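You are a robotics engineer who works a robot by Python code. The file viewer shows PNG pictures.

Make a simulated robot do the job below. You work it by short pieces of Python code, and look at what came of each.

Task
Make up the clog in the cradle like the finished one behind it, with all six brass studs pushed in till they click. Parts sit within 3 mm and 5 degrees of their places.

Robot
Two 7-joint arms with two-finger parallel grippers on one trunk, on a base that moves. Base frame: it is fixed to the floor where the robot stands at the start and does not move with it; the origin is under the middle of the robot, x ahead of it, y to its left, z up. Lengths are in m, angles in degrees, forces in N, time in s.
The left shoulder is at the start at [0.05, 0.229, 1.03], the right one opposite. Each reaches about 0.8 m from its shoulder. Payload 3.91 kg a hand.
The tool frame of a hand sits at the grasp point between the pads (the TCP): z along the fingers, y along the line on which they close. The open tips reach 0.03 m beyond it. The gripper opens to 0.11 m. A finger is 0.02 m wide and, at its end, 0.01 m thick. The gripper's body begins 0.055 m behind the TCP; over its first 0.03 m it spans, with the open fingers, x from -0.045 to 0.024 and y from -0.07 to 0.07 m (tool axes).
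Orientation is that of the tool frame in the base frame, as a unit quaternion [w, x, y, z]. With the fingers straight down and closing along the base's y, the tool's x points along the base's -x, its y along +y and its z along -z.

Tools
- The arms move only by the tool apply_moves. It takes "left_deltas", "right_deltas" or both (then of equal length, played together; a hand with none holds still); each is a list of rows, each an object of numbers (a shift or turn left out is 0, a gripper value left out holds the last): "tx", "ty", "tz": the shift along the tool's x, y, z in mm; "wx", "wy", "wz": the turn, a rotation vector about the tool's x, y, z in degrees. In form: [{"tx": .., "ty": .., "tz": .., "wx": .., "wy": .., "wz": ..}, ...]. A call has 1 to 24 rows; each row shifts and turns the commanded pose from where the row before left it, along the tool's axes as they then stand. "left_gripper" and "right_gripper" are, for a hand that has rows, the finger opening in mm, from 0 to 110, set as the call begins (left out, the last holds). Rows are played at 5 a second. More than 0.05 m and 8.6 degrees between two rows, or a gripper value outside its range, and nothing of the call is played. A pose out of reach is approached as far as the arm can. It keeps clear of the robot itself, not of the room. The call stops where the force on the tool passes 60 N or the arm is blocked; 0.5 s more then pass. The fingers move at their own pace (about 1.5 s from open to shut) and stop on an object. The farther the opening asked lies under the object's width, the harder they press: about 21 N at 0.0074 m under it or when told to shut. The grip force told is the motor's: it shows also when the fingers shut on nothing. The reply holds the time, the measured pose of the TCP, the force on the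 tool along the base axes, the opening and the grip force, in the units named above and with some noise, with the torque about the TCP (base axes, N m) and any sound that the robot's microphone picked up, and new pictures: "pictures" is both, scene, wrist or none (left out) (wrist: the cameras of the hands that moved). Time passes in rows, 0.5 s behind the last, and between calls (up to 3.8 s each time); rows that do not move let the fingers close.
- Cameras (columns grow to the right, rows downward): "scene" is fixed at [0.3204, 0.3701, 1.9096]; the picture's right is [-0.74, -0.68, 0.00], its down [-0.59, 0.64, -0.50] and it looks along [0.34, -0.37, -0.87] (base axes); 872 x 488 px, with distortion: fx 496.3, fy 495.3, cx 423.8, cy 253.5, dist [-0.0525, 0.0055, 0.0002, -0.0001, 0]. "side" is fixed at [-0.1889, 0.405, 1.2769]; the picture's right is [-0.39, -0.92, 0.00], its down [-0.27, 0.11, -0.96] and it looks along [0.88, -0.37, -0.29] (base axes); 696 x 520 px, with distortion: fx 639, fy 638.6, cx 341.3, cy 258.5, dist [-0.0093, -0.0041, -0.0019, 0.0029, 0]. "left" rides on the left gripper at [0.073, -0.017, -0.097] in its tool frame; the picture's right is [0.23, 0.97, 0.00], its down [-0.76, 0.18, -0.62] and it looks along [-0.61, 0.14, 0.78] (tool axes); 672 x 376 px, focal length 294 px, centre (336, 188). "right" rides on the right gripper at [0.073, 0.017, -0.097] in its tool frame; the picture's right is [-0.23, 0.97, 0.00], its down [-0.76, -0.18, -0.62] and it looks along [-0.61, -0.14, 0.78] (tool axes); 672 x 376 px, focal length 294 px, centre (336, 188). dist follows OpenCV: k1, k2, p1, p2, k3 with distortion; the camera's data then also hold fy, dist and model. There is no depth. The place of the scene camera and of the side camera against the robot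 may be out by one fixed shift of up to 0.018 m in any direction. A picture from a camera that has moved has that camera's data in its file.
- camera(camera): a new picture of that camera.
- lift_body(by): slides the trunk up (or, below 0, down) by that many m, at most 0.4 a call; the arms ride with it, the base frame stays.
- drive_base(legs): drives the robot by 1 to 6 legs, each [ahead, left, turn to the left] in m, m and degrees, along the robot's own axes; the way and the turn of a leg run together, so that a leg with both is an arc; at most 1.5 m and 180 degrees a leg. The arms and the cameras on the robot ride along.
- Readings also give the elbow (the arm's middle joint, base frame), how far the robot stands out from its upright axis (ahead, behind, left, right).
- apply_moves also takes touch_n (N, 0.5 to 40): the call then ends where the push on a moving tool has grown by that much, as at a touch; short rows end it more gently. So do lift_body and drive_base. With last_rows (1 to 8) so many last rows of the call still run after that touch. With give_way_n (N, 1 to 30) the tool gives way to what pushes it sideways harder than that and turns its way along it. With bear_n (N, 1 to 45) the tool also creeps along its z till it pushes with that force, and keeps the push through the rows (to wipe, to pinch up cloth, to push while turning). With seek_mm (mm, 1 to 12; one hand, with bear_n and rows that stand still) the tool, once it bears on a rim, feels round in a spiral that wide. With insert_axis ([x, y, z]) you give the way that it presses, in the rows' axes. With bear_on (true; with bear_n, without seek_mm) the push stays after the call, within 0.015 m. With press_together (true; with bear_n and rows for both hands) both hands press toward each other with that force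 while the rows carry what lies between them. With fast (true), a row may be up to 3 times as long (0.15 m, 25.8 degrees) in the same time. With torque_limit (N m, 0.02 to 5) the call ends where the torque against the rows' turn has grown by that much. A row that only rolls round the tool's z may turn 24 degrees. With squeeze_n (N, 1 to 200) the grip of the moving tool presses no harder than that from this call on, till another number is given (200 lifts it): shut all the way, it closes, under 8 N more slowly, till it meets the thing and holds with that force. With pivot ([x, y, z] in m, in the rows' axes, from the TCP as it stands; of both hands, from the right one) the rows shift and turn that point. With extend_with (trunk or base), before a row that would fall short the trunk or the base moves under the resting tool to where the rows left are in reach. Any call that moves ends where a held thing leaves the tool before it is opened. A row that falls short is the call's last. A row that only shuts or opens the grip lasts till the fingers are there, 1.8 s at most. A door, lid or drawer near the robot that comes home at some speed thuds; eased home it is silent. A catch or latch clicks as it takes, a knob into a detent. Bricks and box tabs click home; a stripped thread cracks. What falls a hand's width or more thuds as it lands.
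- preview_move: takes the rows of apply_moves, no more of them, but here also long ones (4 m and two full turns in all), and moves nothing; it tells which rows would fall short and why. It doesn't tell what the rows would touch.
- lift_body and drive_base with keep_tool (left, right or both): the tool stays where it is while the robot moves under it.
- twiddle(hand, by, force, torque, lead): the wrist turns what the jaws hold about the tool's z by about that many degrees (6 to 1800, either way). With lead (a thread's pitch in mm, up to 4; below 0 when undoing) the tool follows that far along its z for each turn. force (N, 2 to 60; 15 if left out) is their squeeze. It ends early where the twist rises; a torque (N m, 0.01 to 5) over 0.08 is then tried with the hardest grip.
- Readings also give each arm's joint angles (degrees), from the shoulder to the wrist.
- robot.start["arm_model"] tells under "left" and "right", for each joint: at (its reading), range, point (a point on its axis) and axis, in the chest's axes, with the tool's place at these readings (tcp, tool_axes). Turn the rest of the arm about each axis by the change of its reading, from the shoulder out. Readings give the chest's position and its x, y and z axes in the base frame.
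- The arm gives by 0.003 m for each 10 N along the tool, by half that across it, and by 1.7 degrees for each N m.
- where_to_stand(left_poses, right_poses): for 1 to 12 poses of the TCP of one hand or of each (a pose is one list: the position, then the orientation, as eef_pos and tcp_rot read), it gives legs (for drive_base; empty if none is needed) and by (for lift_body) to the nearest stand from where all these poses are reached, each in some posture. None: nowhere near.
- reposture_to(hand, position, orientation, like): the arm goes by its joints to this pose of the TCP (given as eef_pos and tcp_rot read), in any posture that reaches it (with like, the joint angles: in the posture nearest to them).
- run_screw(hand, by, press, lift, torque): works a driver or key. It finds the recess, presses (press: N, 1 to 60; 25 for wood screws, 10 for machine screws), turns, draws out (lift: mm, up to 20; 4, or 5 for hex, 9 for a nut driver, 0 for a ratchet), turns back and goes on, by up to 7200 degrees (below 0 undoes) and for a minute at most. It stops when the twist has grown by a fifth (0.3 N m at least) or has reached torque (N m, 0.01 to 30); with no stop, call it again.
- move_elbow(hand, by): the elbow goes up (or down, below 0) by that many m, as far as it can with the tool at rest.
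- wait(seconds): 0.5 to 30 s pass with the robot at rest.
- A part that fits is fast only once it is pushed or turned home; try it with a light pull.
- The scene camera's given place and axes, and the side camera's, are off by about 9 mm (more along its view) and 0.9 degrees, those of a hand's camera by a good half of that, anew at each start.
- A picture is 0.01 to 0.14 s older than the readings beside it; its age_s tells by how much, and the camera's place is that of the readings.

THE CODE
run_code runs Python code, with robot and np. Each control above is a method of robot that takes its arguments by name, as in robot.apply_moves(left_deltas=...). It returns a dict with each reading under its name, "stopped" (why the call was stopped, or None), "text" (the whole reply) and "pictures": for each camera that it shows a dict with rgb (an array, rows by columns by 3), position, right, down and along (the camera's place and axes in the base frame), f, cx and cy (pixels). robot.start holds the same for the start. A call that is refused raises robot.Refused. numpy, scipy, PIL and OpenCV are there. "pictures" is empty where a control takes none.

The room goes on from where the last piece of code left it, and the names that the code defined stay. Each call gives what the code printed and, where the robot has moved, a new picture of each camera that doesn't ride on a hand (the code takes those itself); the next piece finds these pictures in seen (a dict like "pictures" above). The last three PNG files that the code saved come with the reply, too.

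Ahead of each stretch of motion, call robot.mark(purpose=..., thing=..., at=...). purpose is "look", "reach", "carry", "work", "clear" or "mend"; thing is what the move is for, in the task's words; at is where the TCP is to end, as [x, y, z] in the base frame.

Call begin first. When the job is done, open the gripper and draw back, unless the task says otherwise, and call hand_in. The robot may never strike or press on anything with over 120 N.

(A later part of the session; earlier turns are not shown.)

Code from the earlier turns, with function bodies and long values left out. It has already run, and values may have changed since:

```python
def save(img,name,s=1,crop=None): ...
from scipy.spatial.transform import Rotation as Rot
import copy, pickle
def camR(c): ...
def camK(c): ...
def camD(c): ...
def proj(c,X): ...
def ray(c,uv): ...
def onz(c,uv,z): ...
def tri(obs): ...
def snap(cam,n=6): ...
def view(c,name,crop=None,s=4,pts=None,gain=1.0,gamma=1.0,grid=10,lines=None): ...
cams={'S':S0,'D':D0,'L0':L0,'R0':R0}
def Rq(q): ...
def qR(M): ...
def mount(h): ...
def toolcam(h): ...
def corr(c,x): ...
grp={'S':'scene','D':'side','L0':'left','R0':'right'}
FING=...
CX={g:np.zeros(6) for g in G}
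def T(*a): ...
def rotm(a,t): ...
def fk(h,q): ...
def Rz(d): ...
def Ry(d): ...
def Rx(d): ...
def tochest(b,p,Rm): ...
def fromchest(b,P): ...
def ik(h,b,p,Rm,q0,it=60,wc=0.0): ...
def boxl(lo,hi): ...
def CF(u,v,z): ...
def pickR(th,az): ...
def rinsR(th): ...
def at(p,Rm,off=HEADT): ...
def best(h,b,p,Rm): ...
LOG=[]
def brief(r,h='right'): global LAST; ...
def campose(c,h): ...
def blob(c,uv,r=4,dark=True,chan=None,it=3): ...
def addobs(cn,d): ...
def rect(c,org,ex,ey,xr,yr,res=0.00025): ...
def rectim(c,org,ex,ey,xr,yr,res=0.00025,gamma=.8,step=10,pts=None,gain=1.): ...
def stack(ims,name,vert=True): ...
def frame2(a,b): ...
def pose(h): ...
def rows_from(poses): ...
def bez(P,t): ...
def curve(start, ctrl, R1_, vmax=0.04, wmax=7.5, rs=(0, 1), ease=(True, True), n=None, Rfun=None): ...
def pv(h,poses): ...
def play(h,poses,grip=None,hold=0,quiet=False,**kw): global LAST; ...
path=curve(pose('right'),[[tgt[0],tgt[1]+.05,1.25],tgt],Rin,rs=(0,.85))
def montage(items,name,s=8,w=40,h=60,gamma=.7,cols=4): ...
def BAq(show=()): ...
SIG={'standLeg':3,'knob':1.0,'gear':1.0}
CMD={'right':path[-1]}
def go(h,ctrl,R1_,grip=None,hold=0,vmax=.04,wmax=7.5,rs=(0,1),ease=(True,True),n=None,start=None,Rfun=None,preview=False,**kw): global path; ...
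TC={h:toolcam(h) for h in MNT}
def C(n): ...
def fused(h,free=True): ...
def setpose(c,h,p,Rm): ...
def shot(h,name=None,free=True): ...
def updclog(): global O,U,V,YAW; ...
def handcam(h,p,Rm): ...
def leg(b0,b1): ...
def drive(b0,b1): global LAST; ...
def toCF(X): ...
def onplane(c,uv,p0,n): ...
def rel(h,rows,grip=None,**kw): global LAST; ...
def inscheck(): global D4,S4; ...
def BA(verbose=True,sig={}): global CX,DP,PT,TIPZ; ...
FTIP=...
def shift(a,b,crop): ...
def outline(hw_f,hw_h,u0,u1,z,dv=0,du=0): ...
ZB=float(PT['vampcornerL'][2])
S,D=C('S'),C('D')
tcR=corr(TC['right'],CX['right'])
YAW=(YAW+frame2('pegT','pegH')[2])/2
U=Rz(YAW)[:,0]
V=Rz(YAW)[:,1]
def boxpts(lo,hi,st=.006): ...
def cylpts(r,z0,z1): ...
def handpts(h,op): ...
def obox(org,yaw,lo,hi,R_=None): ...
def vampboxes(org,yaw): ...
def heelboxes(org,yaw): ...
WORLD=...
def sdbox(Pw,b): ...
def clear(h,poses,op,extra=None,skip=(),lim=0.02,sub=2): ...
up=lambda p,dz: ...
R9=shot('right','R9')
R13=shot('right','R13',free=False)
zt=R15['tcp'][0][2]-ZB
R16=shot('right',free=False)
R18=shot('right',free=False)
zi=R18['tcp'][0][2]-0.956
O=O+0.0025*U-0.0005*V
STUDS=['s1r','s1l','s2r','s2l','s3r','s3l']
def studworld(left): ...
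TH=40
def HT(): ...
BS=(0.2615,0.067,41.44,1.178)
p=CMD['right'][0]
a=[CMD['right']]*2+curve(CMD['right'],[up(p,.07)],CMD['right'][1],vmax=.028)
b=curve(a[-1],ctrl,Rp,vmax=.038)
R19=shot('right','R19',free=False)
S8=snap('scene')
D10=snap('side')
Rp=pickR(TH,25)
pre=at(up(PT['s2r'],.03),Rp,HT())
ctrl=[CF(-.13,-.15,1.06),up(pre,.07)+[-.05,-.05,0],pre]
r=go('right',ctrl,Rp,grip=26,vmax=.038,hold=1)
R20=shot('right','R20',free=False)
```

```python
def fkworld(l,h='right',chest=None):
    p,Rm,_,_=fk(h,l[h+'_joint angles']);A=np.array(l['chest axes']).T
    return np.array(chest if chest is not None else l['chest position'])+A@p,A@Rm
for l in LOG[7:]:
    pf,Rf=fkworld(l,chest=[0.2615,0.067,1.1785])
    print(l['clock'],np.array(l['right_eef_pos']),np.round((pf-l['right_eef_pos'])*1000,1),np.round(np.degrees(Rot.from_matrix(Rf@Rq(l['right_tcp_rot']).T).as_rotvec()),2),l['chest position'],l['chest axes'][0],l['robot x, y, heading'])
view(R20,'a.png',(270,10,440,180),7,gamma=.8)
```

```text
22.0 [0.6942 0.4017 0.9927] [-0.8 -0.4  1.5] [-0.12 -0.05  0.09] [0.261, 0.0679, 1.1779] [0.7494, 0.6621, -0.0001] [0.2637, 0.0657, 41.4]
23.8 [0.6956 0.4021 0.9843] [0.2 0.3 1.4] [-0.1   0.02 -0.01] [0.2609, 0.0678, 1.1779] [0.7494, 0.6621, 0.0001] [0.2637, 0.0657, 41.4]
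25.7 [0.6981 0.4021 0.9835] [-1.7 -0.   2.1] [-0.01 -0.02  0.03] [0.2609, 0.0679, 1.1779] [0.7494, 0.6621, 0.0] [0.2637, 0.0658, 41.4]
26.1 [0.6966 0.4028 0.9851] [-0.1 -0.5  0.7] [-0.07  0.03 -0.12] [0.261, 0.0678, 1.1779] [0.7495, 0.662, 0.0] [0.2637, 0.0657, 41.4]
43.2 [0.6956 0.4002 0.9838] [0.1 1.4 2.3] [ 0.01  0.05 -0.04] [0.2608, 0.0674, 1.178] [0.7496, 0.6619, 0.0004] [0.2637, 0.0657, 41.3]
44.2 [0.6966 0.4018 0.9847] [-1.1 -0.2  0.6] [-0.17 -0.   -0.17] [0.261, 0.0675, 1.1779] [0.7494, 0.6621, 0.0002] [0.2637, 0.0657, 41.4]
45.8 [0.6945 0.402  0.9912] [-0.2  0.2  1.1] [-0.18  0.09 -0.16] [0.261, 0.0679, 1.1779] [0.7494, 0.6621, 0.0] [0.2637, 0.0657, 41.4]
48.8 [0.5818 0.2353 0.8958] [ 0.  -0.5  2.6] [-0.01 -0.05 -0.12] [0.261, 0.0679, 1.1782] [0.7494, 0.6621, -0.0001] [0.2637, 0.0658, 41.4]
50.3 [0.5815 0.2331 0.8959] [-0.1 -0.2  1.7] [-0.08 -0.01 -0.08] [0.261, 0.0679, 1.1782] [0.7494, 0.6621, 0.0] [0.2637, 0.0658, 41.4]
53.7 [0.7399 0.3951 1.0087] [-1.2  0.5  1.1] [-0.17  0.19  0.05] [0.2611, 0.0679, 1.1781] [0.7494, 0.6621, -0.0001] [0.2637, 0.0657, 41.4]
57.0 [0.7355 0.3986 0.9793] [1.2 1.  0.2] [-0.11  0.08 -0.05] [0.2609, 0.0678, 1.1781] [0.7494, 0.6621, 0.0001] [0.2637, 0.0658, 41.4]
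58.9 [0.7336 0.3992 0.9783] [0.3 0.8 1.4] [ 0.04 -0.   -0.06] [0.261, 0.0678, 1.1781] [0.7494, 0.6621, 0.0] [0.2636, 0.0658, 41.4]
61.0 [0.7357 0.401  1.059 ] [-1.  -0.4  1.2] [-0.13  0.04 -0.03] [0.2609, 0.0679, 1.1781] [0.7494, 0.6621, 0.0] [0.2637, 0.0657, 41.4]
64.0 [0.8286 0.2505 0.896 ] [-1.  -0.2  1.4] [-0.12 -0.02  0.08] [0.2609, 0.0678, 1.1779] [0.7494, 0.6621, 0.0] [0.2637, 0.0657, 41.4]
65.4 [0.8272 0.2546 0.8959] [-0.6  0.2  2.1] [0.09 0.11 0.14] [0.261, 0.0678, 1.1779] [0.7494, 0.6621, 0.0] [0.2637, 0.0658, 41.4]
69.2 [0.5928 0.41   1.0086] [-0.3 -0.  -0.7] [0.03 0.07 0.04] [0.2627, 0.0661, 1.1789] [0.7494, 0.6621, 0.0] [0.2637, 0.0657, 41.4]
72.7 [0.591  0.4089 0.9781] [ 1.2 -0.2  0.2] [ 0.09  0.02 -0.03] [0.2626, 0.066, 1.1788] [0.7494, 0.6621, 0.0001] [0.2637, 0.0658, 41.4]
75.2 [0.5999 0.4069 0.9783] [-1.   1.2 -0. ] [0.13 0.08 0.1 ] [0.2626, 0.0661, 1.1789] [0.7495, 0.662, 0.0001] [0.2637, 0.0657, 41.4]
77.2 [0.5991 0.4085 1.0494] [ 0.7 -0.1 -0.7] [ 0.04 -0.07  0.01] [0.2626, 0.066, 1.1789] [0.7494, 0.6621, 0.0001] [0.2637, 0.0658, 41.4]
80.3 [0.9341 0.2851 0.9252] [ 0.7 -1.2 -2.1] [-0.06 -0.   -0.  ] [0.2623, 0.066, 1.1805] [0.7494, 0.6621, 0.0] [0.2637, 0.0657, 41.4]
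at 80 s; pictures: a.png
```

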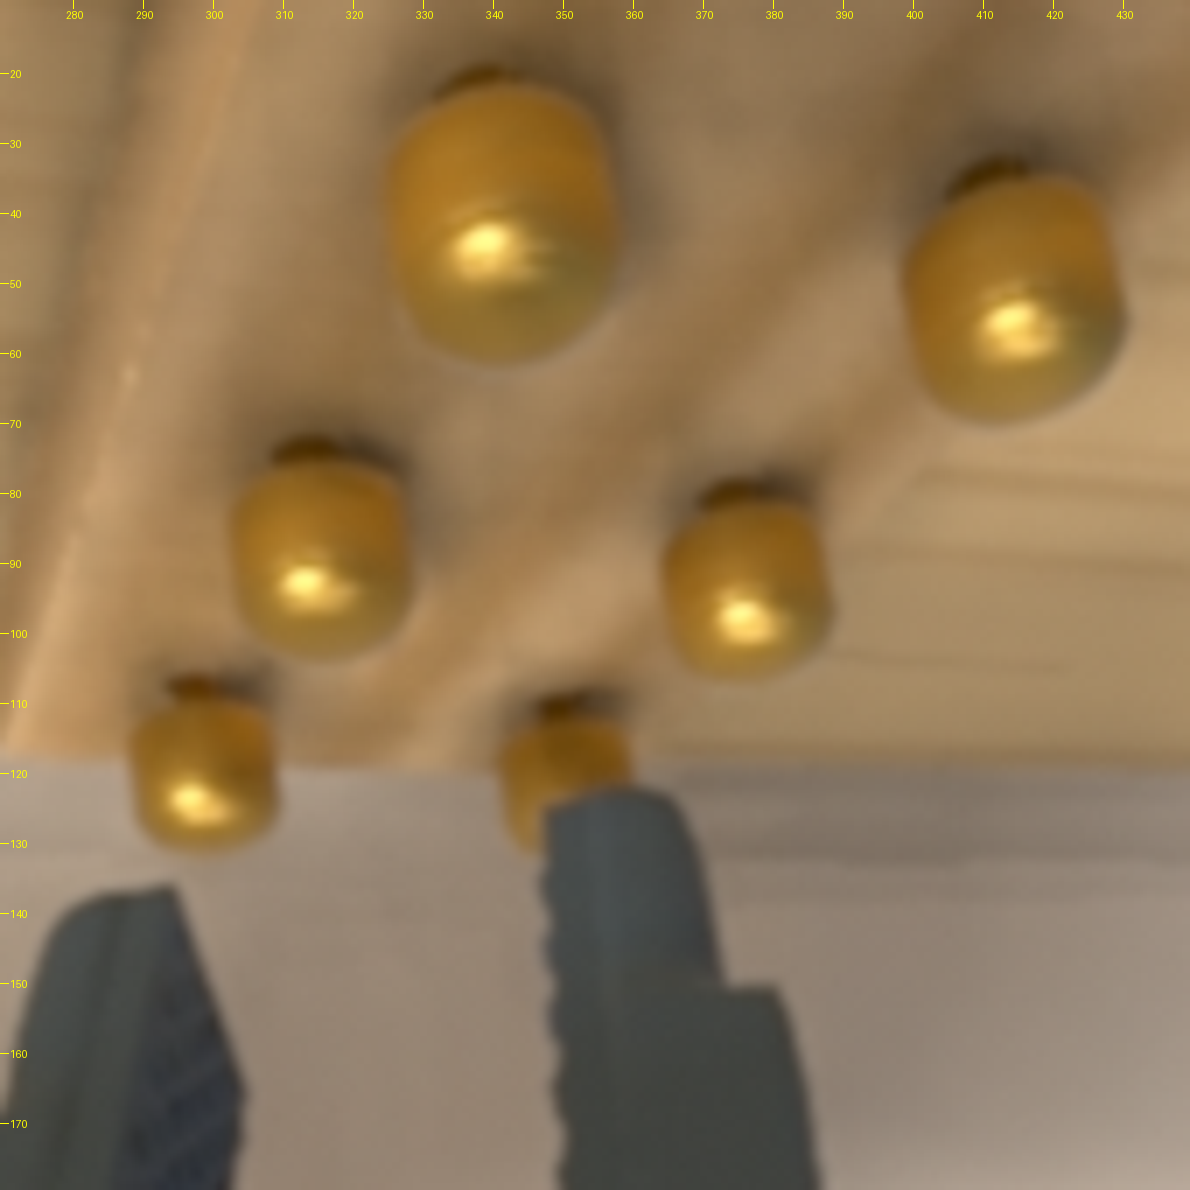

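```python
addobs('R20',{'s1r':(341.2,41.3),'s1l':(414.3,52.3),'s2r':(315.3,89.3),'s2l':(376.3,93.7),'s3r':(298.8,120.3)})
addobs('R13',{'s1r':(289.7,211.0),'s1l':(315.6,207.7),'s2r':(296.8,229),'s2l':(321.5,226),'mstudM':(610.7,84.8),'mstudT':(579.2,158.3),'dishhub':blob(R13,(44,99),r=9)})
addobs('R14',{'boltC':(501.3,144.2)})
cams['R16']=R16;grp['R16']='right'
addobs('R16',{'dishhub':blob(R16,(108,227.5),r=7),'boltA':(242.3,15.5)})
addobs('R19',{'dishhub':blob(R19,(125,198.3),r=6),'mstudH':(633.3,168.3),'gear':blob(R19,(13.5,99.5),r=9)})
addobs('R9',{'gear':blob(R9,(48,151),r=15)})
FING['right']+=[((.01,-.01295),(294.3,136)),((-.01,-.01295),(304.6,165.5)),((.01,.01295),(346.8,125))]
SIG.update(mstudM=1.,mstudT=1.,mstudH=1.,boltC=.7,boltA=.7)
SDP=0.0006
BAq(['dp','holeT','boltC','boltA','mstudM','mstudT','mstudH','dishhub','gear','vampcornerL']+STUDS)
```

```text
scene [-7.48  0.47 10.19] [0.91 0.01 0.44] sd [2.78 3.99 1.54] [0.19 0.13 0.08]
side [-11.04   4.48   8.85] [ 0.24  0.08 -0.05] sd [1.42 2.73 1.01] [0.12 0.08 0.08]
left [-0.54  3.3   6.64] [0.4  0.55 0.3 ] sd [0.35 1.01 1.18] [0.1  0.09 0.09]
right [ 4.98  1.26 -9.51] [ 0.47 -0.41  0.28] sd [0.25 1.03 1.1 ] [0.1  0.06 0.06]
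tipz 0.02784 0.00146 cost 56.3 [[0.1, -0.1], [0.6, 0.2], [-0.3, -0.1], [-0.4, -0.2]] [[-0.0, 0.1], [0.3, -0.2], [-0.3, 1.2], [-0.0, -0.9], [0.2, -0.0], [0.6, 0.4], [-1.5, -0.0], [-0.0, 0.1], [1.0, -0.5], [1.2, 0.1], [-1.5, 0.2]] [[0.9, -0.1], [0.1, -0.3], [-0.2, -0.8], [-0.7, -0.9], [0.8, -1.5]]
dp {'L0': [0.2, -0.2, 1.0], 'R0': [0.3, 0.4, 0.2], 'R1': [-0.5, -0.1, 0.2], 'L1': [-0.3, 0.2, 0.2], 'R2': [0.4, -0.2, -0.2], 'R3': [0.3, 0.5, -0.2], 'R5': [-0.0, -0.0, 0.1], 'R6': [-0.4, 0.6, 1.1], 'R7': [-0.7, -0.1, -0.0], 'R8': [0.0, -0.3, 0.2], 'R9': [0.1, -0.2, 0.3], 'R13': [-0.1, -0.4, 0.5], 'R14': [-0.2, -0.4, -0.4], 'R19': [0.7, 0.2, -0.1], 'R20': [0.2, -1.5, -0.2], 'R16': [0.2, 0.2, -0.1]}
boltA [0.5338 0.3623 0.8654] [0.6 0.5 1.6] {'S': [-0.1, -0.4], 'D': [-0.3, -0.1], 'L0': [0.2, 0.5], 'R0': [-0.1, -0.0], 'R16': [-0.3, -0.2]}
boltC [0.835  0.3434 0.8655] [0.9 0.8 1.7] {'S': [0.0, -0.3], 'L0': [0.4, 0.4], 'R0': [-0.0, 0.4], 'R1': [0.4, -0.1], 'L1': [0.4, 0.3], 'R14': [-0.3, -0.2]}
s3l [0.9842 0.3205 0.8748] [1.1 0.6 1.4] {'S': [-0.1, 0.1], 'D': [-0.0, 0.2], 'R1': [-0.0, -0.0], 'L1': [-0.2, 0.0]}
s3r [0.9807 0.2847 0.8746] [1.1 0.5 1.4] {'S': [0.1, -0.0], 'D': [0.0, 0.1], 'R1': [0.1, -0.0], 'L1': [0.2, 0.2], 'R20': [-0.1, 0.0]}
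s2l [0.948  0.3239 0.8746] [0.9 0.5 1.4] {'S': [-0.2, -0.1], 'D': [0.0, 0.1], 'R1': [0.0, -0.1], 'L1': [0.1, -0.0], 'R13': [-0.0, -0.2], 'R20': [-0.1, 0.1]}
s2r [0.9446 0.2881 0.8746] [0.9 0.5 1.4] {'S': [-0.0, 0.1], 'D': [0.2, -0.2], 'R1': [0.1, -0.0], 'L1': [0.0, -0.0], 'R13': [0.1, 0.2], 'R20': [-0.0, -0.1]}
s1l [0.9122 0.3274 0.8747] [0.8 0.5 1.4] {'S': [0.1, 0.1], 'D': [-0.2, -0.1], 'R1': [-0.1, -0.0], 'L1': [0.1, -0.0], 'R13': [0.0, -0.1], 'R20': [-0.1, 0.0]}
s1r [0.9087 0.2916 0.8745] [0.8 0.5 1.4] {'S': [-0.0, 0.1], 'D': [0.4, -0.2], 'R1': [-0.0, -0.1], 'L1': [0.2, -0.0], 'R13': [0.1, 0.2], 'R20': [0.0, -0.0]}
gear [0.5489 0.0753 0.8535] [0.6 1.1 1.8] {'S': [-0.1, 0.0], 'D': [-0.9, -0.2], 'L0': [-0.1, -0.4], 'R0': [-0.8, -1.0], 'R6': [0.4, 0.1], 'R9': [-0.2, 0.4], 'R19': [0.2, -0.4]}
vampcornerL [0.5324 0.2814 0.8501] [0.7 0.6 1.6] {'D': [-0.3, -0.1], 'L0': [-0.0, -0.2], 'R0': [-0.2, -0.0]}
mstudH [0.649  0.5554 1.0331] [1.2 1.2 1.9] {'S': [0.1, 0.3], 'L0': [0.1, -0.0], 'L1': [0.4, -0.2], 'R19': [-0.1, 0.3]}
mstudM [0.7416 0.5345 1.0332] [1.1 1.2 2. ] {'S': [-0.2, -0.2], 'L1': [0.1, 0.3], 'R13': [-0.1, -0.2]}
mstudT [0.7813 0.5294 1.0332] [1.4 1.2 2. ] {'S': [-0.1, -0.1], 'L1': [-0.2, 0.6], 'R13': [-0.1, -0.3]}
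holeT [0.7241 0.3996 0.9598] [0.8 0.5 1.5] {'D': [-0.1, -0.2], 'R8': [-0.0, -0.0]}
dishhub [0.6915 0.1019 0.8639] [0.5 0.5 1.5] {'S': [-0.1, 0.0], 'D': [-0.2, 0.6], 'R1': [-0.0, 0.0], 'L1': [-0.1, -0.4], 'R7': [-0.1, -0.1], 'R8': [-0.0, 0.1], 'R13': [-0.3, 0.2], 'R19': [0.2, 0.1], 'R16': [0.3, 0.1]}
at 80 s; pictures: none, as the robot has not moved
```

```python
FING0=copy.deepcopy(FING)
for h in FING: FING[h]=[((a[0],a[1]+np.sign(a[1])*.0005),b) for a,b in FING0[h]]
FTIP=FTIP[:4]
TZ0,TZS=0.029,0.002
BAq(['dp','holeT','holeH','hRT','hRM','boltC','vampcornerL','standTop']+STUDS)
def refresh():
    global S,D,tcR,tcL,ZB
    S,D=C('S'),C('D');tcR=corr(TC['right'],CX['right']);tcL=corr(TC['left'],CX['left']);ZB=float(PT['vampcornerL'][2])
refresh()
def shiftworld(dz):
    for k in WORLD:
        WORLD[k]=[(b[0]+[0,0,dz],)+b[1:] for b in WORLD[k]]
shiftworld(ZB-0.8462);studworld([k for k in STUDS if k!='s2r'])
def intool(cn,X):
    c=C(cn);Xc=camR(c)@(np.array(X)-c['position']);t=corr(TC[grp[cn]],CX[grp[cn]]);return t['position']+camR(t).T@Xc
print(intool('R20',PT['s2r']),HT())
```

```text
scene [-7.41  1.4  10.37] [0.88 0.01 0.45] sd [2.75 3.94 1.42] [0.19 0.13 0.08]
side [-11.81   6.76   9.21] [ 0.13  0.05 -0.05] sd [1.5  2.49 1.01] [0.12 0.08 0.08]
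left [-0.66  3.    6.13] [0.39 0.51 0.3 ] sd [0.34 0.84 0.99] [0.1  0.09 0.09]
right [ 4.94  0.94 -9.96] [ 0.47 -0.42  0.29] sd [0.23 0.85 0.92] [0.09 0.06 0.06]
tipz 0.02863 0.00119 cost 45.8 [[0.0, -0.0], [0.5, 0.0], [-0.3, 0.0], [-0.2, -0.3]] [[-0.1, 0.1], [0.1, -0.4], [0.1, 1.2], [0.3, -1.1], [0.0, 0.1], [0.3, 0.3], [-1.0, -0.0], [-0.2, 0.2], [0.4, -0.3], [0.6, 0.0], [-0.6, 0.1]] [[1.0, 0.0], [0.3, -0.2], [-0.1, -0.8], [-0.6, -0.8]]
dp {'L0': [0.2, -0.1, 0.7], 'R0': [0.4, 0.4, -0.1], 'R1': [-0.3, 0.0, -0.0], 'L1': [-0.3, 0.2, 0.1], 'R2': [0.3, -0.3, -0.1], 'R3': [0.2, 0.5, -0.2], 'R5': [-0.1, -0.1, -0.0], 'R6': [-0.3, 0.6, 0.7], 'R7': [-0.7, -0.1, -0.0], 'R8': [-0.0, -0.2, 0.2], 'R9': [0.1, -0.1, 0.2], 'R13': [-0.1, -0.5, 0.4], 'R14': [-0.2, -0.4, -0.4], 'R19': [0.7, 0.2, -0.2], 'R20': [0.2, -1.1, 0.0], 'R16': [0.1, 0.3, -0.1]}
boltC [0.8347 0.3437 0.8652] [0.9 0.7 1.5] {'S': [-0.1, -0.2], 'L0': [0.4, 0.4], 'R0': [-0.1, 0.4], 'R1': [0.3, -0.1], 'L1': [0.4, 0.3], 'R14': [-0.2, -0.3]}
s3l [0.9835 0.3207 0.8749] [1.  0.6 1.2] {'S': [-0.1, 0.0], 'D': [-0.1, 0.2], 'R1': [-0.1, -0.0], 'L1': [-0.2, 0.0]}
s3r [0.9801 0.2849 0.8748] [1.  0.5 1.2] {'S': [0.1, -0.0], 'D': [-0.0, 0.1], 'R1': [0.1, -0.0], 'L1': [0.2, 0.1], 'R20': [-0.1, 0.0]}
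s2l [0.9474 0.3241 0.8747] [0.8 0.5 1.2] {'S': [-0.2, -0.1], 'D': [-0.0, 0.1], 'R1': [-0.0, -0.1], 'L1': [0.1, -0.1], 'R13': [-0.1, -0.2], 'R20': [-0.0, 0.1]}
s2r [0.944  0.2882 0.8747] [0.9 0.5 1.2] {'S': [-0.0, 0.1], 'D': [0.2, -0.2], 'R1': [0.1, -0.0], 'L1': [0.0, -0.0], 'R13': [0.1, 0.2], 'R20': [-0.0, -0.1]}
s1l [0.9117 0.3275 0.8748] [0.7 0.5 1.2] {'S': [0.1, 0.1], 'D': [-0.2, -0.2], 'R1': [-0.1, -0.0], 'L1': [0.0, -0.0], 'R13': [-0.0, -0.1], 'R20': [-0.0, 0.0]}
s1r [0.9081 0.2918 0.8746] [0.8 0.5 1.2] {'S': [-0.0, 0.0], 'D': [0.3, -0.2], 'R1': [-0.0, -0.1], 'L1': [0.2, -0.1], 'R13': [0.1, 0.2], 'R20': [0.0, -0.0]}
vampcornerL [0.532  0.2817 0.8497] [0.7 0.5 1.4] {'D': [-0.2, -0.2], 'L0': [0.1, -0.2], 'R0': [-0.2, -0.1]}
standTop [0.8826 0.5136 0.9984] [1.5 0.7 1.5] {'S': [0.0, -0.0], 'D': [-0.0, 0.0]}
hRT [0.7407 0.3568 0.9431] [0.9 0.8 1.4] {'R0': [0.0, -0.1], 'R1': [-0.0, -0.0], 'R6': [0.0, 0.0]}
hRM [0.7013 0.3596 0.9431] [1.  0.9 1.5] {'R0': [0.0, -0.1], 'R6': [-0.0, 0.1]}
holeT [0.7242 0.3996 0.9591] [0.8 0.5 1.3] {'D': [-0.0, -0.2], 'R8': [-0.0, -0.0]}
holeH [0.5936 0.409  0.9592] [1.  0.5 1.4] {'S': [-0.1, 0.0], 'D': [0.1, 0.1]}
[0.0247 0.0007 0.0451] [0.0055 0.     0.0246]
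at 80 s; pictures: none, as the robot has not moved
```

```python
d=intool('R20',PT['s2r'])-HT();p,Rm=CMD['right']
r=go('right',[p+Rm@d],Rm,vmax=.009)
R21=shot('right','R21',free=False)
view(R21,'a.png',(260,60,440,200),7,gamma=.8,pts=list(proj(tcR,[HT()]))+list(proj(C('R21'),[PT[k] for k in STUDS])))
```

```text
t 82.0 stopped: None | pos [0.9342 0.2849 0.8975] err mm [2.3 3.1 0.5] rot err [-0.18 -0.28  0.09]
   F [0.9, -1.2, -0.2] T [0.02, -0.02, 0.03] open 0.0259 grip 0.1 q [91.8, 36.6, -119.4, 78.1, -128.1, 47.8, -97.0] elbow [0.7594, -0.0299, 1.1799]
   {"right joints allow a turn about the tool's z of": [310.0, -90.0], 'chest position': [0.2624, 0.066, 1.1804]}
at 82 s; pictures: scene, side, a.png
```

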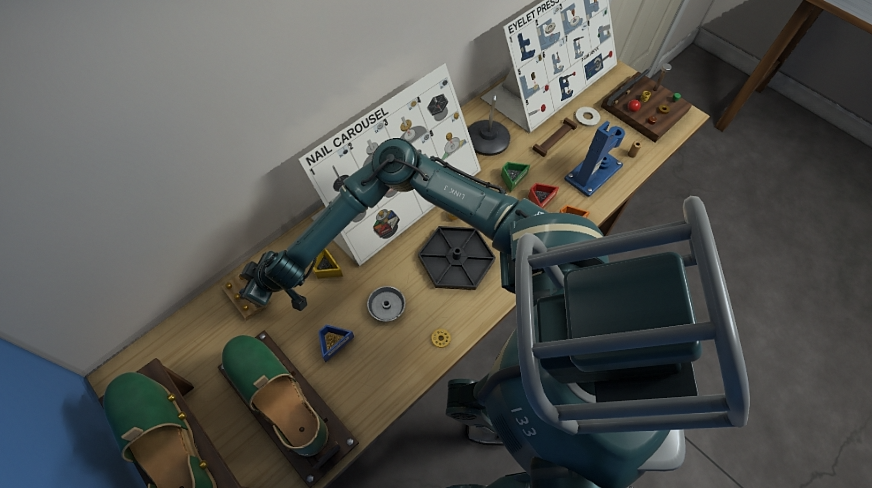

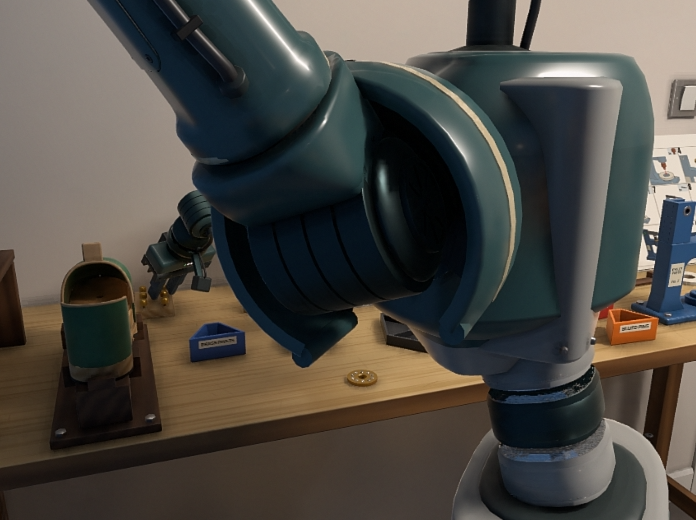

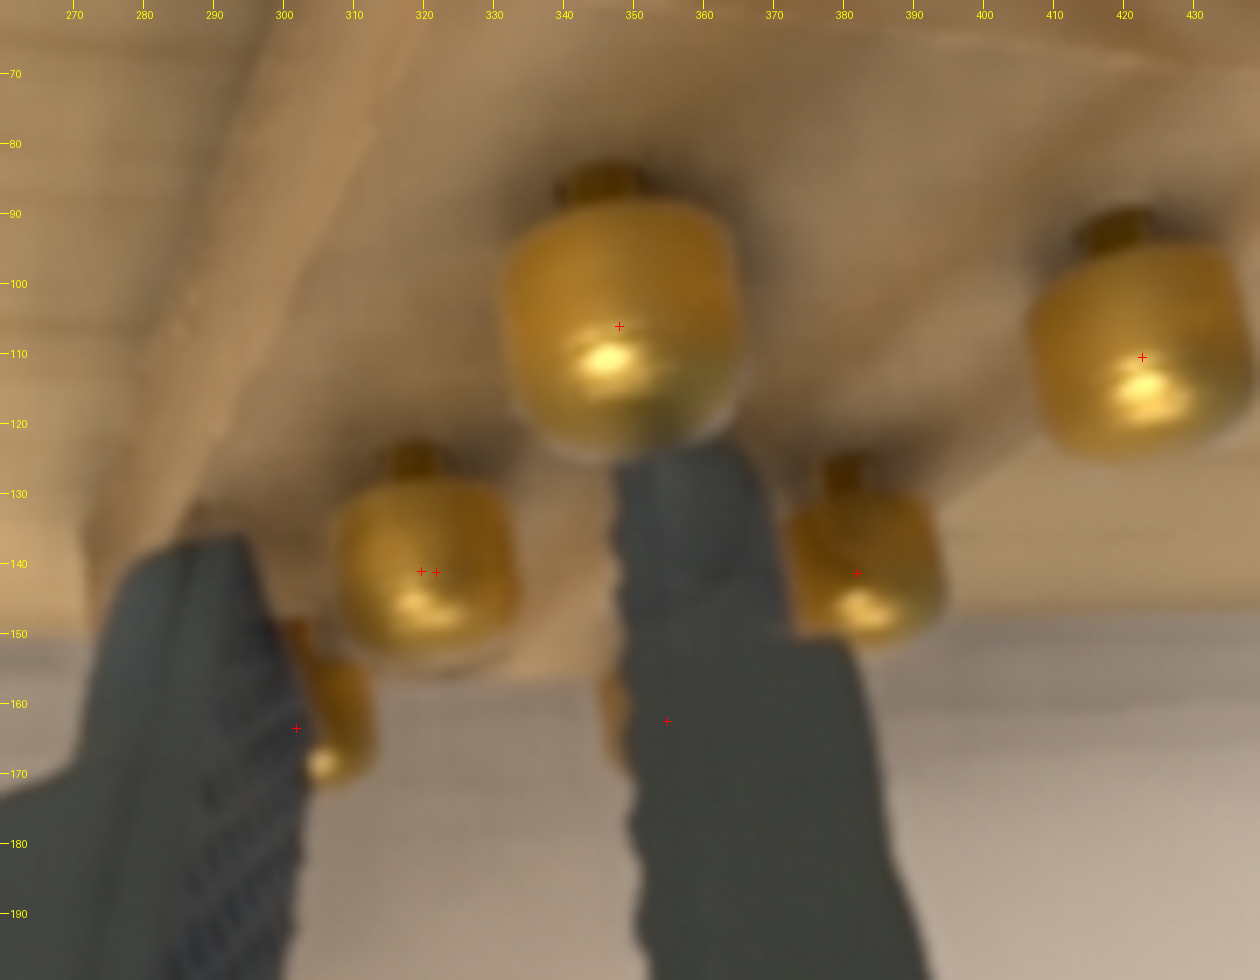

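```python
addobs('R21',{'s1r':(348.3,106.3),'s1l':(422.5,109.8),'s2r':(320.5,141.7),'s2l':(382.8,140.8)})
p,Rm=CMD['right']
r=go('right',[p+Rm@[0,-.0004,0]],Rm,grip=0,n=1,hold=3,squeeze_n=200)
R22=shot('right',free=False)
view(R22,'a.png',(270,90,380,200),9,gamma=.8,pts=list(proj(tcR,[HT()])))
BAq(['dp']+STUDS);refresh();print(intool('R21',PT['s2r']))
```

```text
t 83.3 stopped: None | pos [0.934  0.2847 0.8976] err mm [2.  3.3 0.7] rot err [-0.18 -0.27  0.11]
   F [-0.3, -0.1, -0.6] T [-0.02, 0.02, -0.03] open 0.0126 grip 21.2 q [91.9, 36.7, -119.4, 78.2, -128.1, 47.8, -97.1] elbow [0.7586, -0.0265, 1.1797]
   {"right joints allow a turn about the tool's z of": [310.0, -90.0], 'chest position': [0.2624, 0.066, 1.1804]}
scene [-7.45  1.25 10.31] [0.89 0.01 0.46] sd [2.74 3.92 1.38] [0.19 0.13 0.08]
side [-11.71   6.63   9.15] [ 0.14  0.06 -0.05] sd [1.49 2.47 1.  ] [0.11 0.08 0.08]
left [-0.67  3.03  6.11] [0.39 0.5  0.3 ] sd [0.33 0.8  0.94] [0.1  0.09 0.09]
right [  4.93   0.96 -10.  ] [ 0.47 -0.43  0.29] sd [0.23 0.82 0.85] [0.09 0.06 0.06]
tipz 0.02859 0.00112 cost 48.6 [[0.0, -0.0], [0.5, 0.0], [-0.3, 0.0], [-0.2, -0.3]] [[-0.1, 0.1], [0.1, -0.4], [0.1, 1.3], [0.3, -1.1], [0.0, 0.1], [0.3, 0.3], [-1.0, 0.0], [-0.2, 0.2], [0.4, -0.3], [0.6, 0.0], [-0.6, 0.1]] [[1.0, 0.0], [0.3, -0.2], [-0.1, -0.8], [-0.6, -0.8]]
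dp {'L0': [0.2, -0.1, 0.7], 'R0': [0.4, 0.4, -0.1], 'R1': [-0.3, 0.0, -0.0], 'L1': [-0.2, 0.2, 0.1], 'R2': [0.3, -0.2, -0.1], 'R3': [0.2, 0.5, -0.2], 'R5': [-0.1, -0.1, -0.0], 'R6': [-0.3, 0.6, 0.7], 'R7': [-0.7, -0.1, -0.1], 'R8': [-0.0, -0.2, 0.2], 'R9': [0.1, -0.1, 0.2], 'R13': [-0.1, -0.5, 0.4], 'R14': [-0.2, -0.3, -0.4], 'R19': [0.7, 0.2, -0.2], 'R20': [0.4, -1.0, -0.1], 'R16': [0.1, 0.3, -0.1], 'R21': [-0.1, -0.2, 0.1]}
s3l [0.9835 0.3207 0.8749] [1.  0.6 1.1] {'S': [-0.1, 0.0], 'D': [-0.1, 0.2], 'R1': [-0.1, -0.0], 'L1': [-0.2, 0.0]}
s3r [0.98   0.2849 0.8748] [1.  0.5 1. ] {'S': [0.1, -0.0], 'D': [-0.1, 0.1], 'R1': [0.1, -0.0], 'L1': [0.2, 0.1], 'R20': [-0.1, 0.0]}
s2l [0.9473 0.3242 0.8747] [0.8 0.5 1. ] {'S': [-0.2, -0.0], 'D': [-0.1, 0.1], 'R1': [0.0, -0.2], 'L1': [0.1, -0.1], 'R13': [-0.0, -0.3], 'R20': [0.2, -0.1], 'R21': [-0.3, 0.3]}
s2r [0.9438 0.2883 0.8749] [0.8 0.4 1. ] {'S': [-0.0, 0.1], 'D': [0.2, -0.3], 'R1': [0.2, -0.1], 'L1': [0.1, -0.0], 'R13': [0.1, 0.3], 'R20': [0.1, 0.1], 'R21': [-0.1, -0.4]}
s1l [0.9118 0.3276 0.8746] [0.7 0.5 1. ] {'S': [0.1, 0.1], 'D': [-0.2, -0.1], 'R1': [-0.2, 0.0], 'L1': [0.0, 0.0], 'R13': [0.0, -0.1], 'R20': [-0.3, -0.2], 'R21': [0.2, 0.3]}
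s1r [0.9081 0.2918 0.8747] [0.7 0.4 1. ] {'S': [-0.0, 0.0], 'D': [0.4, -0.3], 'R1': [-0.1, -0.0], 'L1': [0.2, -0.0], 'R13': [0.0, 0.3], 'R20': [-0.1, 0.1], 'R21': [0.1, -0.2]}
[ 0.0058 -0.0007  0.0242]
at 83 s; pictures: scene, side, a.png
```

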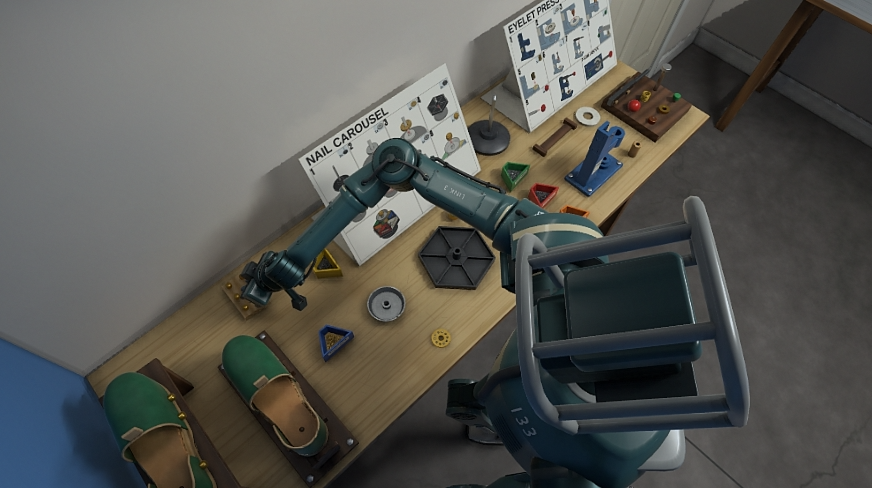

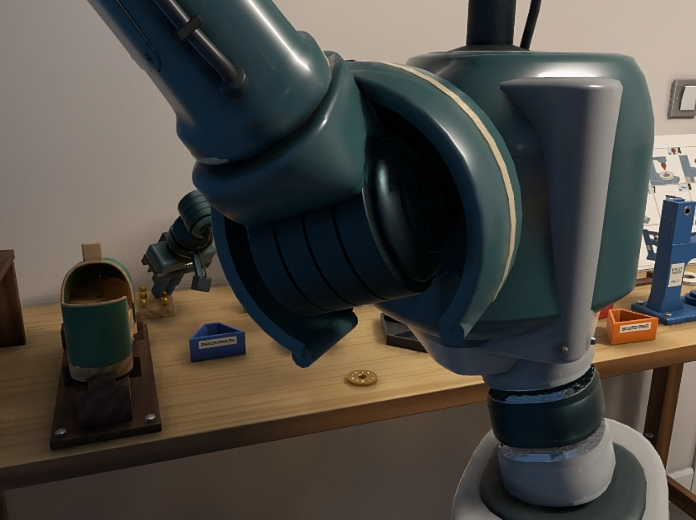

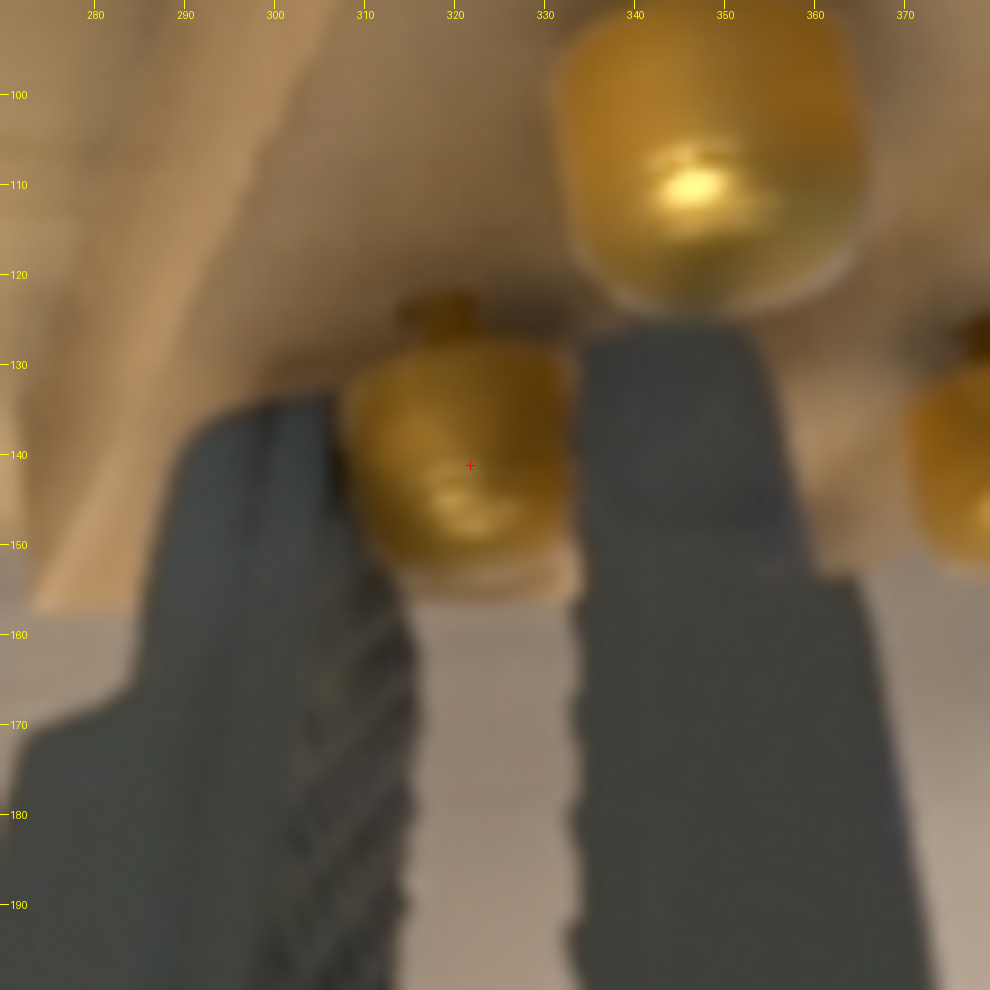

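```python
zI=float(PT['holeT'][2])
hT=onz(C('R19'),blob(R19,(358,224),r=7),zI);hH=onz(C('R19'),blob(R19,(325.5,92),r=10),zI)
print(toCF(hT),toCF(hH),np.linalg.norm(hT-hH),np.degrees(np.arctan2(*(hT-hH)[[1,0]])))
hH2=onz(S,blob(S8,(301.7,429),r=4),zI);print(toCF(hH2),'side toe',toCF(onplane(D,blob(D10,(99,296.3),r=5),CF(0,0,0),U)))
O=np.array([hT[0],hT[1],0]);print(O,YAW)
ZH=0.9428
def headcurve(start,off,ctrl,R1_,**kw):
    p0,R0=start;ps=curve((p0+R0@off,R0),ctrl,R1_,**kw);return [(p-Rm@off,Rm) for p,Rm in ps]
def studpts(off,th,L=.016):
    a=np.array([np.sin(np.radians(th)),0,np.cos(np.radians(th))]);b=np.array([a[2],0,-a[0]])
    return np.array([off+a*s+r_*(np.cos(t)*b+np.sin(t)*np.array([0,1,0])) for s,r_ in((-.006,.005),(0,.007),(.006,.007),(.012,.002),(.006+L,.002)) for t in np.linspace(0,2*np.pi,8,endpoint=False)])
def simq(h,b,poses,q0,wc=.05):
    q=np.array(q0,float);out=[]
    for p,Rm in poses:
        q,err,mg,pts=ik(h,b,p,Rm,q,it=14,wc=wc);out.append((q.copy(),err,mg,pts[3]))
    return out
off=np.array([0.0058,0,0.0242])
CMD['right']=((R22['tcp'][0]+CMD['right'][0]+[.0012,.002,.0003])/2,CMD['right'][1])
p,Rm=CMD['right'];h0=p+Rm@off
Ri=rinsR(TH);hov=CF(.02,-.076,ZH)
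lift=headcurve(CMD['right'],off,[up(h0,.026)],Rm,n=4,ease=(True,False))
tr=headcurve(lift[-1],off,[up(h0,.075),CF(.09,-.13,.965),CF(.02,-.12,ZH+.003),hov],Ri,vmax=.035,wmax=8.2,rs=(0.05,.93),ease=(False,True))
pth=lift+tr[1:];print(len(pth)-1,np.degrees(Rot.from_matrix(Rm.T@Ri).magnitude()))
clear('right',pth[3:],13,extra=studpts(off,TH))
print(robot.preview_move(right_deltas=rows_from(pth)[:24])['text'])
for q,e,m,el in simq('right',BS,pth,LAST['right_joint angles'])[::2]:print(np.round(q),round(e,4),np.round(el,2))
```

```text
[-0.0009  0.0011  0.9591] [-0.1319  0.0016  0.9591] 0.13100651903151472 -4.1036435328610485
[-0.1326  0.0011  0.9591] side toe [-0.      0.0002  0.9592]
[0.7252 0.4005 0.    ] -3.881104251013787
23 137.85907801758435
clearance mm (row): {'fing-studs': (np.float64(14.6), 0.0), 'load-block': (np.float64(8.7), 0.0), 'load-sole': (np.float64(9.4), 20.0), 'load-vamp': (np.float64(6.9), 20.0)}
every row is in reach
[  91.   37. -117.   78. -128.   48.  -98.] 0.0 [ 0.76 -0.03  1.17]
[  90.   38. -114.   79. -129.   50. -100.] 0.0 [ 0.76 -0.04  1.17]
[  91.   40. -111.   80. -128.   53. -103.] 0.0 [ 0.76 -0.04  1.17]
[  92.   42. -106.   84. -120.   59.  -97.] 0.0 [ 0.76 -0.06  1.18]
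[  91.   45. -100.   87. -114.   62.  -87.] 0.0 [ 0.76 -0.07  1.18]
[  89.   48.  -96.   91. -109.   63.  -76.] 0.0 [ 0.76 -0.09  1.17]
[  87.   51.  -92.   95. -105.   62.  -64.] 0.0 [ 0.76 -0.1   1.17]
[  84.   54.  -89.   99. -102.   59.  -50.] 0.0 [ 0.76 -0.12  1.16]
[  80.   57.  -87.  104. -101.   54.  -36.] 0.0 [ 0.75 -0.14  1.15]
[  76.   59.  -84.  109. -103.   47.  -20.] 0.0 [ 0.75 -0.15  1.14]
[  71.   60.  -83.  112. -109.   41.   -1.] 0.0 [ 0.74 -0.16  1.12]
[  66.   58.  -80.  114. -119.   36.   17.] 0.0 [ 0.74 -0.15  1.11]
at 83 s; pictures: scene, side
```

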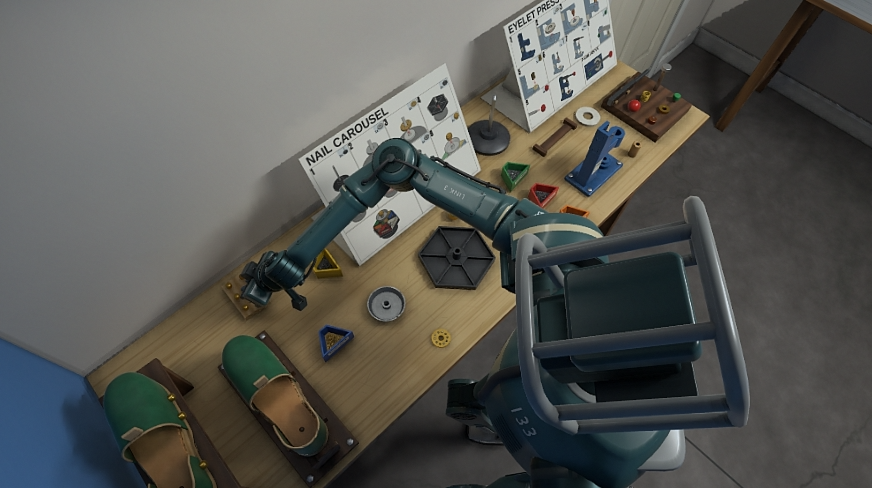

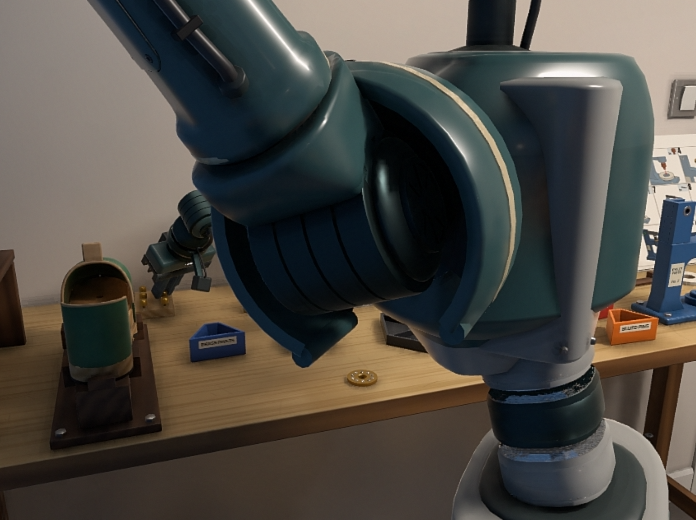

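```python
hov=CF(.02,-.078,ZH)
tr=headcurve(lift[-1],off,[up(h0,.075),CF(.09,-.13,.965),CF(.02,-.12,ZH+.003),hov],Ri,vmax=.035,wmax=8.2,rs=(0.05,.93),ease=(False,True))
pth=lift+tr[1:]
robot.mark(purpose='carry',thing='brass stud 1',at=at(CF(.02,-.052,ZH),Ri,off).tolist())
r=play('right',pth,hold=1 if len(pth)<25 else 0);CMD['right']=pth[-1]
print('reading',np.array(r['right_eef_pos'])-pth[-1][0])
R23=shot('right','R23',free=False);D11=snap('side',12);S9=snap('scene')
view(R23,'a.png',None,2,grid=20,gamma=.8,pts=proj(C('R23'),[CF(.02,-.046,ZH),CF(-.02,-.046,ZH),CF(-.114,-.0365,ZH),PT['boltC'],PT['boltA']]))
view(R23,'b.png',(230,50,390,180),8,gamma=.8)
view(D11,'c.png',(110,260,200,350),10,gamma=.7)
```

```text
t 88.3 stopped: None | pos [0.7356 0.2984 0.9529] err mm [-2.7 -0.7 -1. ] rot err [ 0.18 -0.39  0.42]
   F [0.9, 0.3, -0.8] T [-0.02, -0.01, -0.01] open 0.0126 grip 21.2 q [77.8, 57.3, -95.1, 112.9, -121.4, 30.5, 24.3] elbow [0.751, -0.1426, 1.1364]
   {"right joints allow a turn about the tool's z of": [160.0, -260.0], 'chest position': [0.2623, 0.0675, 1.1789]}
reading [-0.002   0.0009 -0.0001]
at 88 s; pictures: scene, side, a.png, b.png, c.png
```

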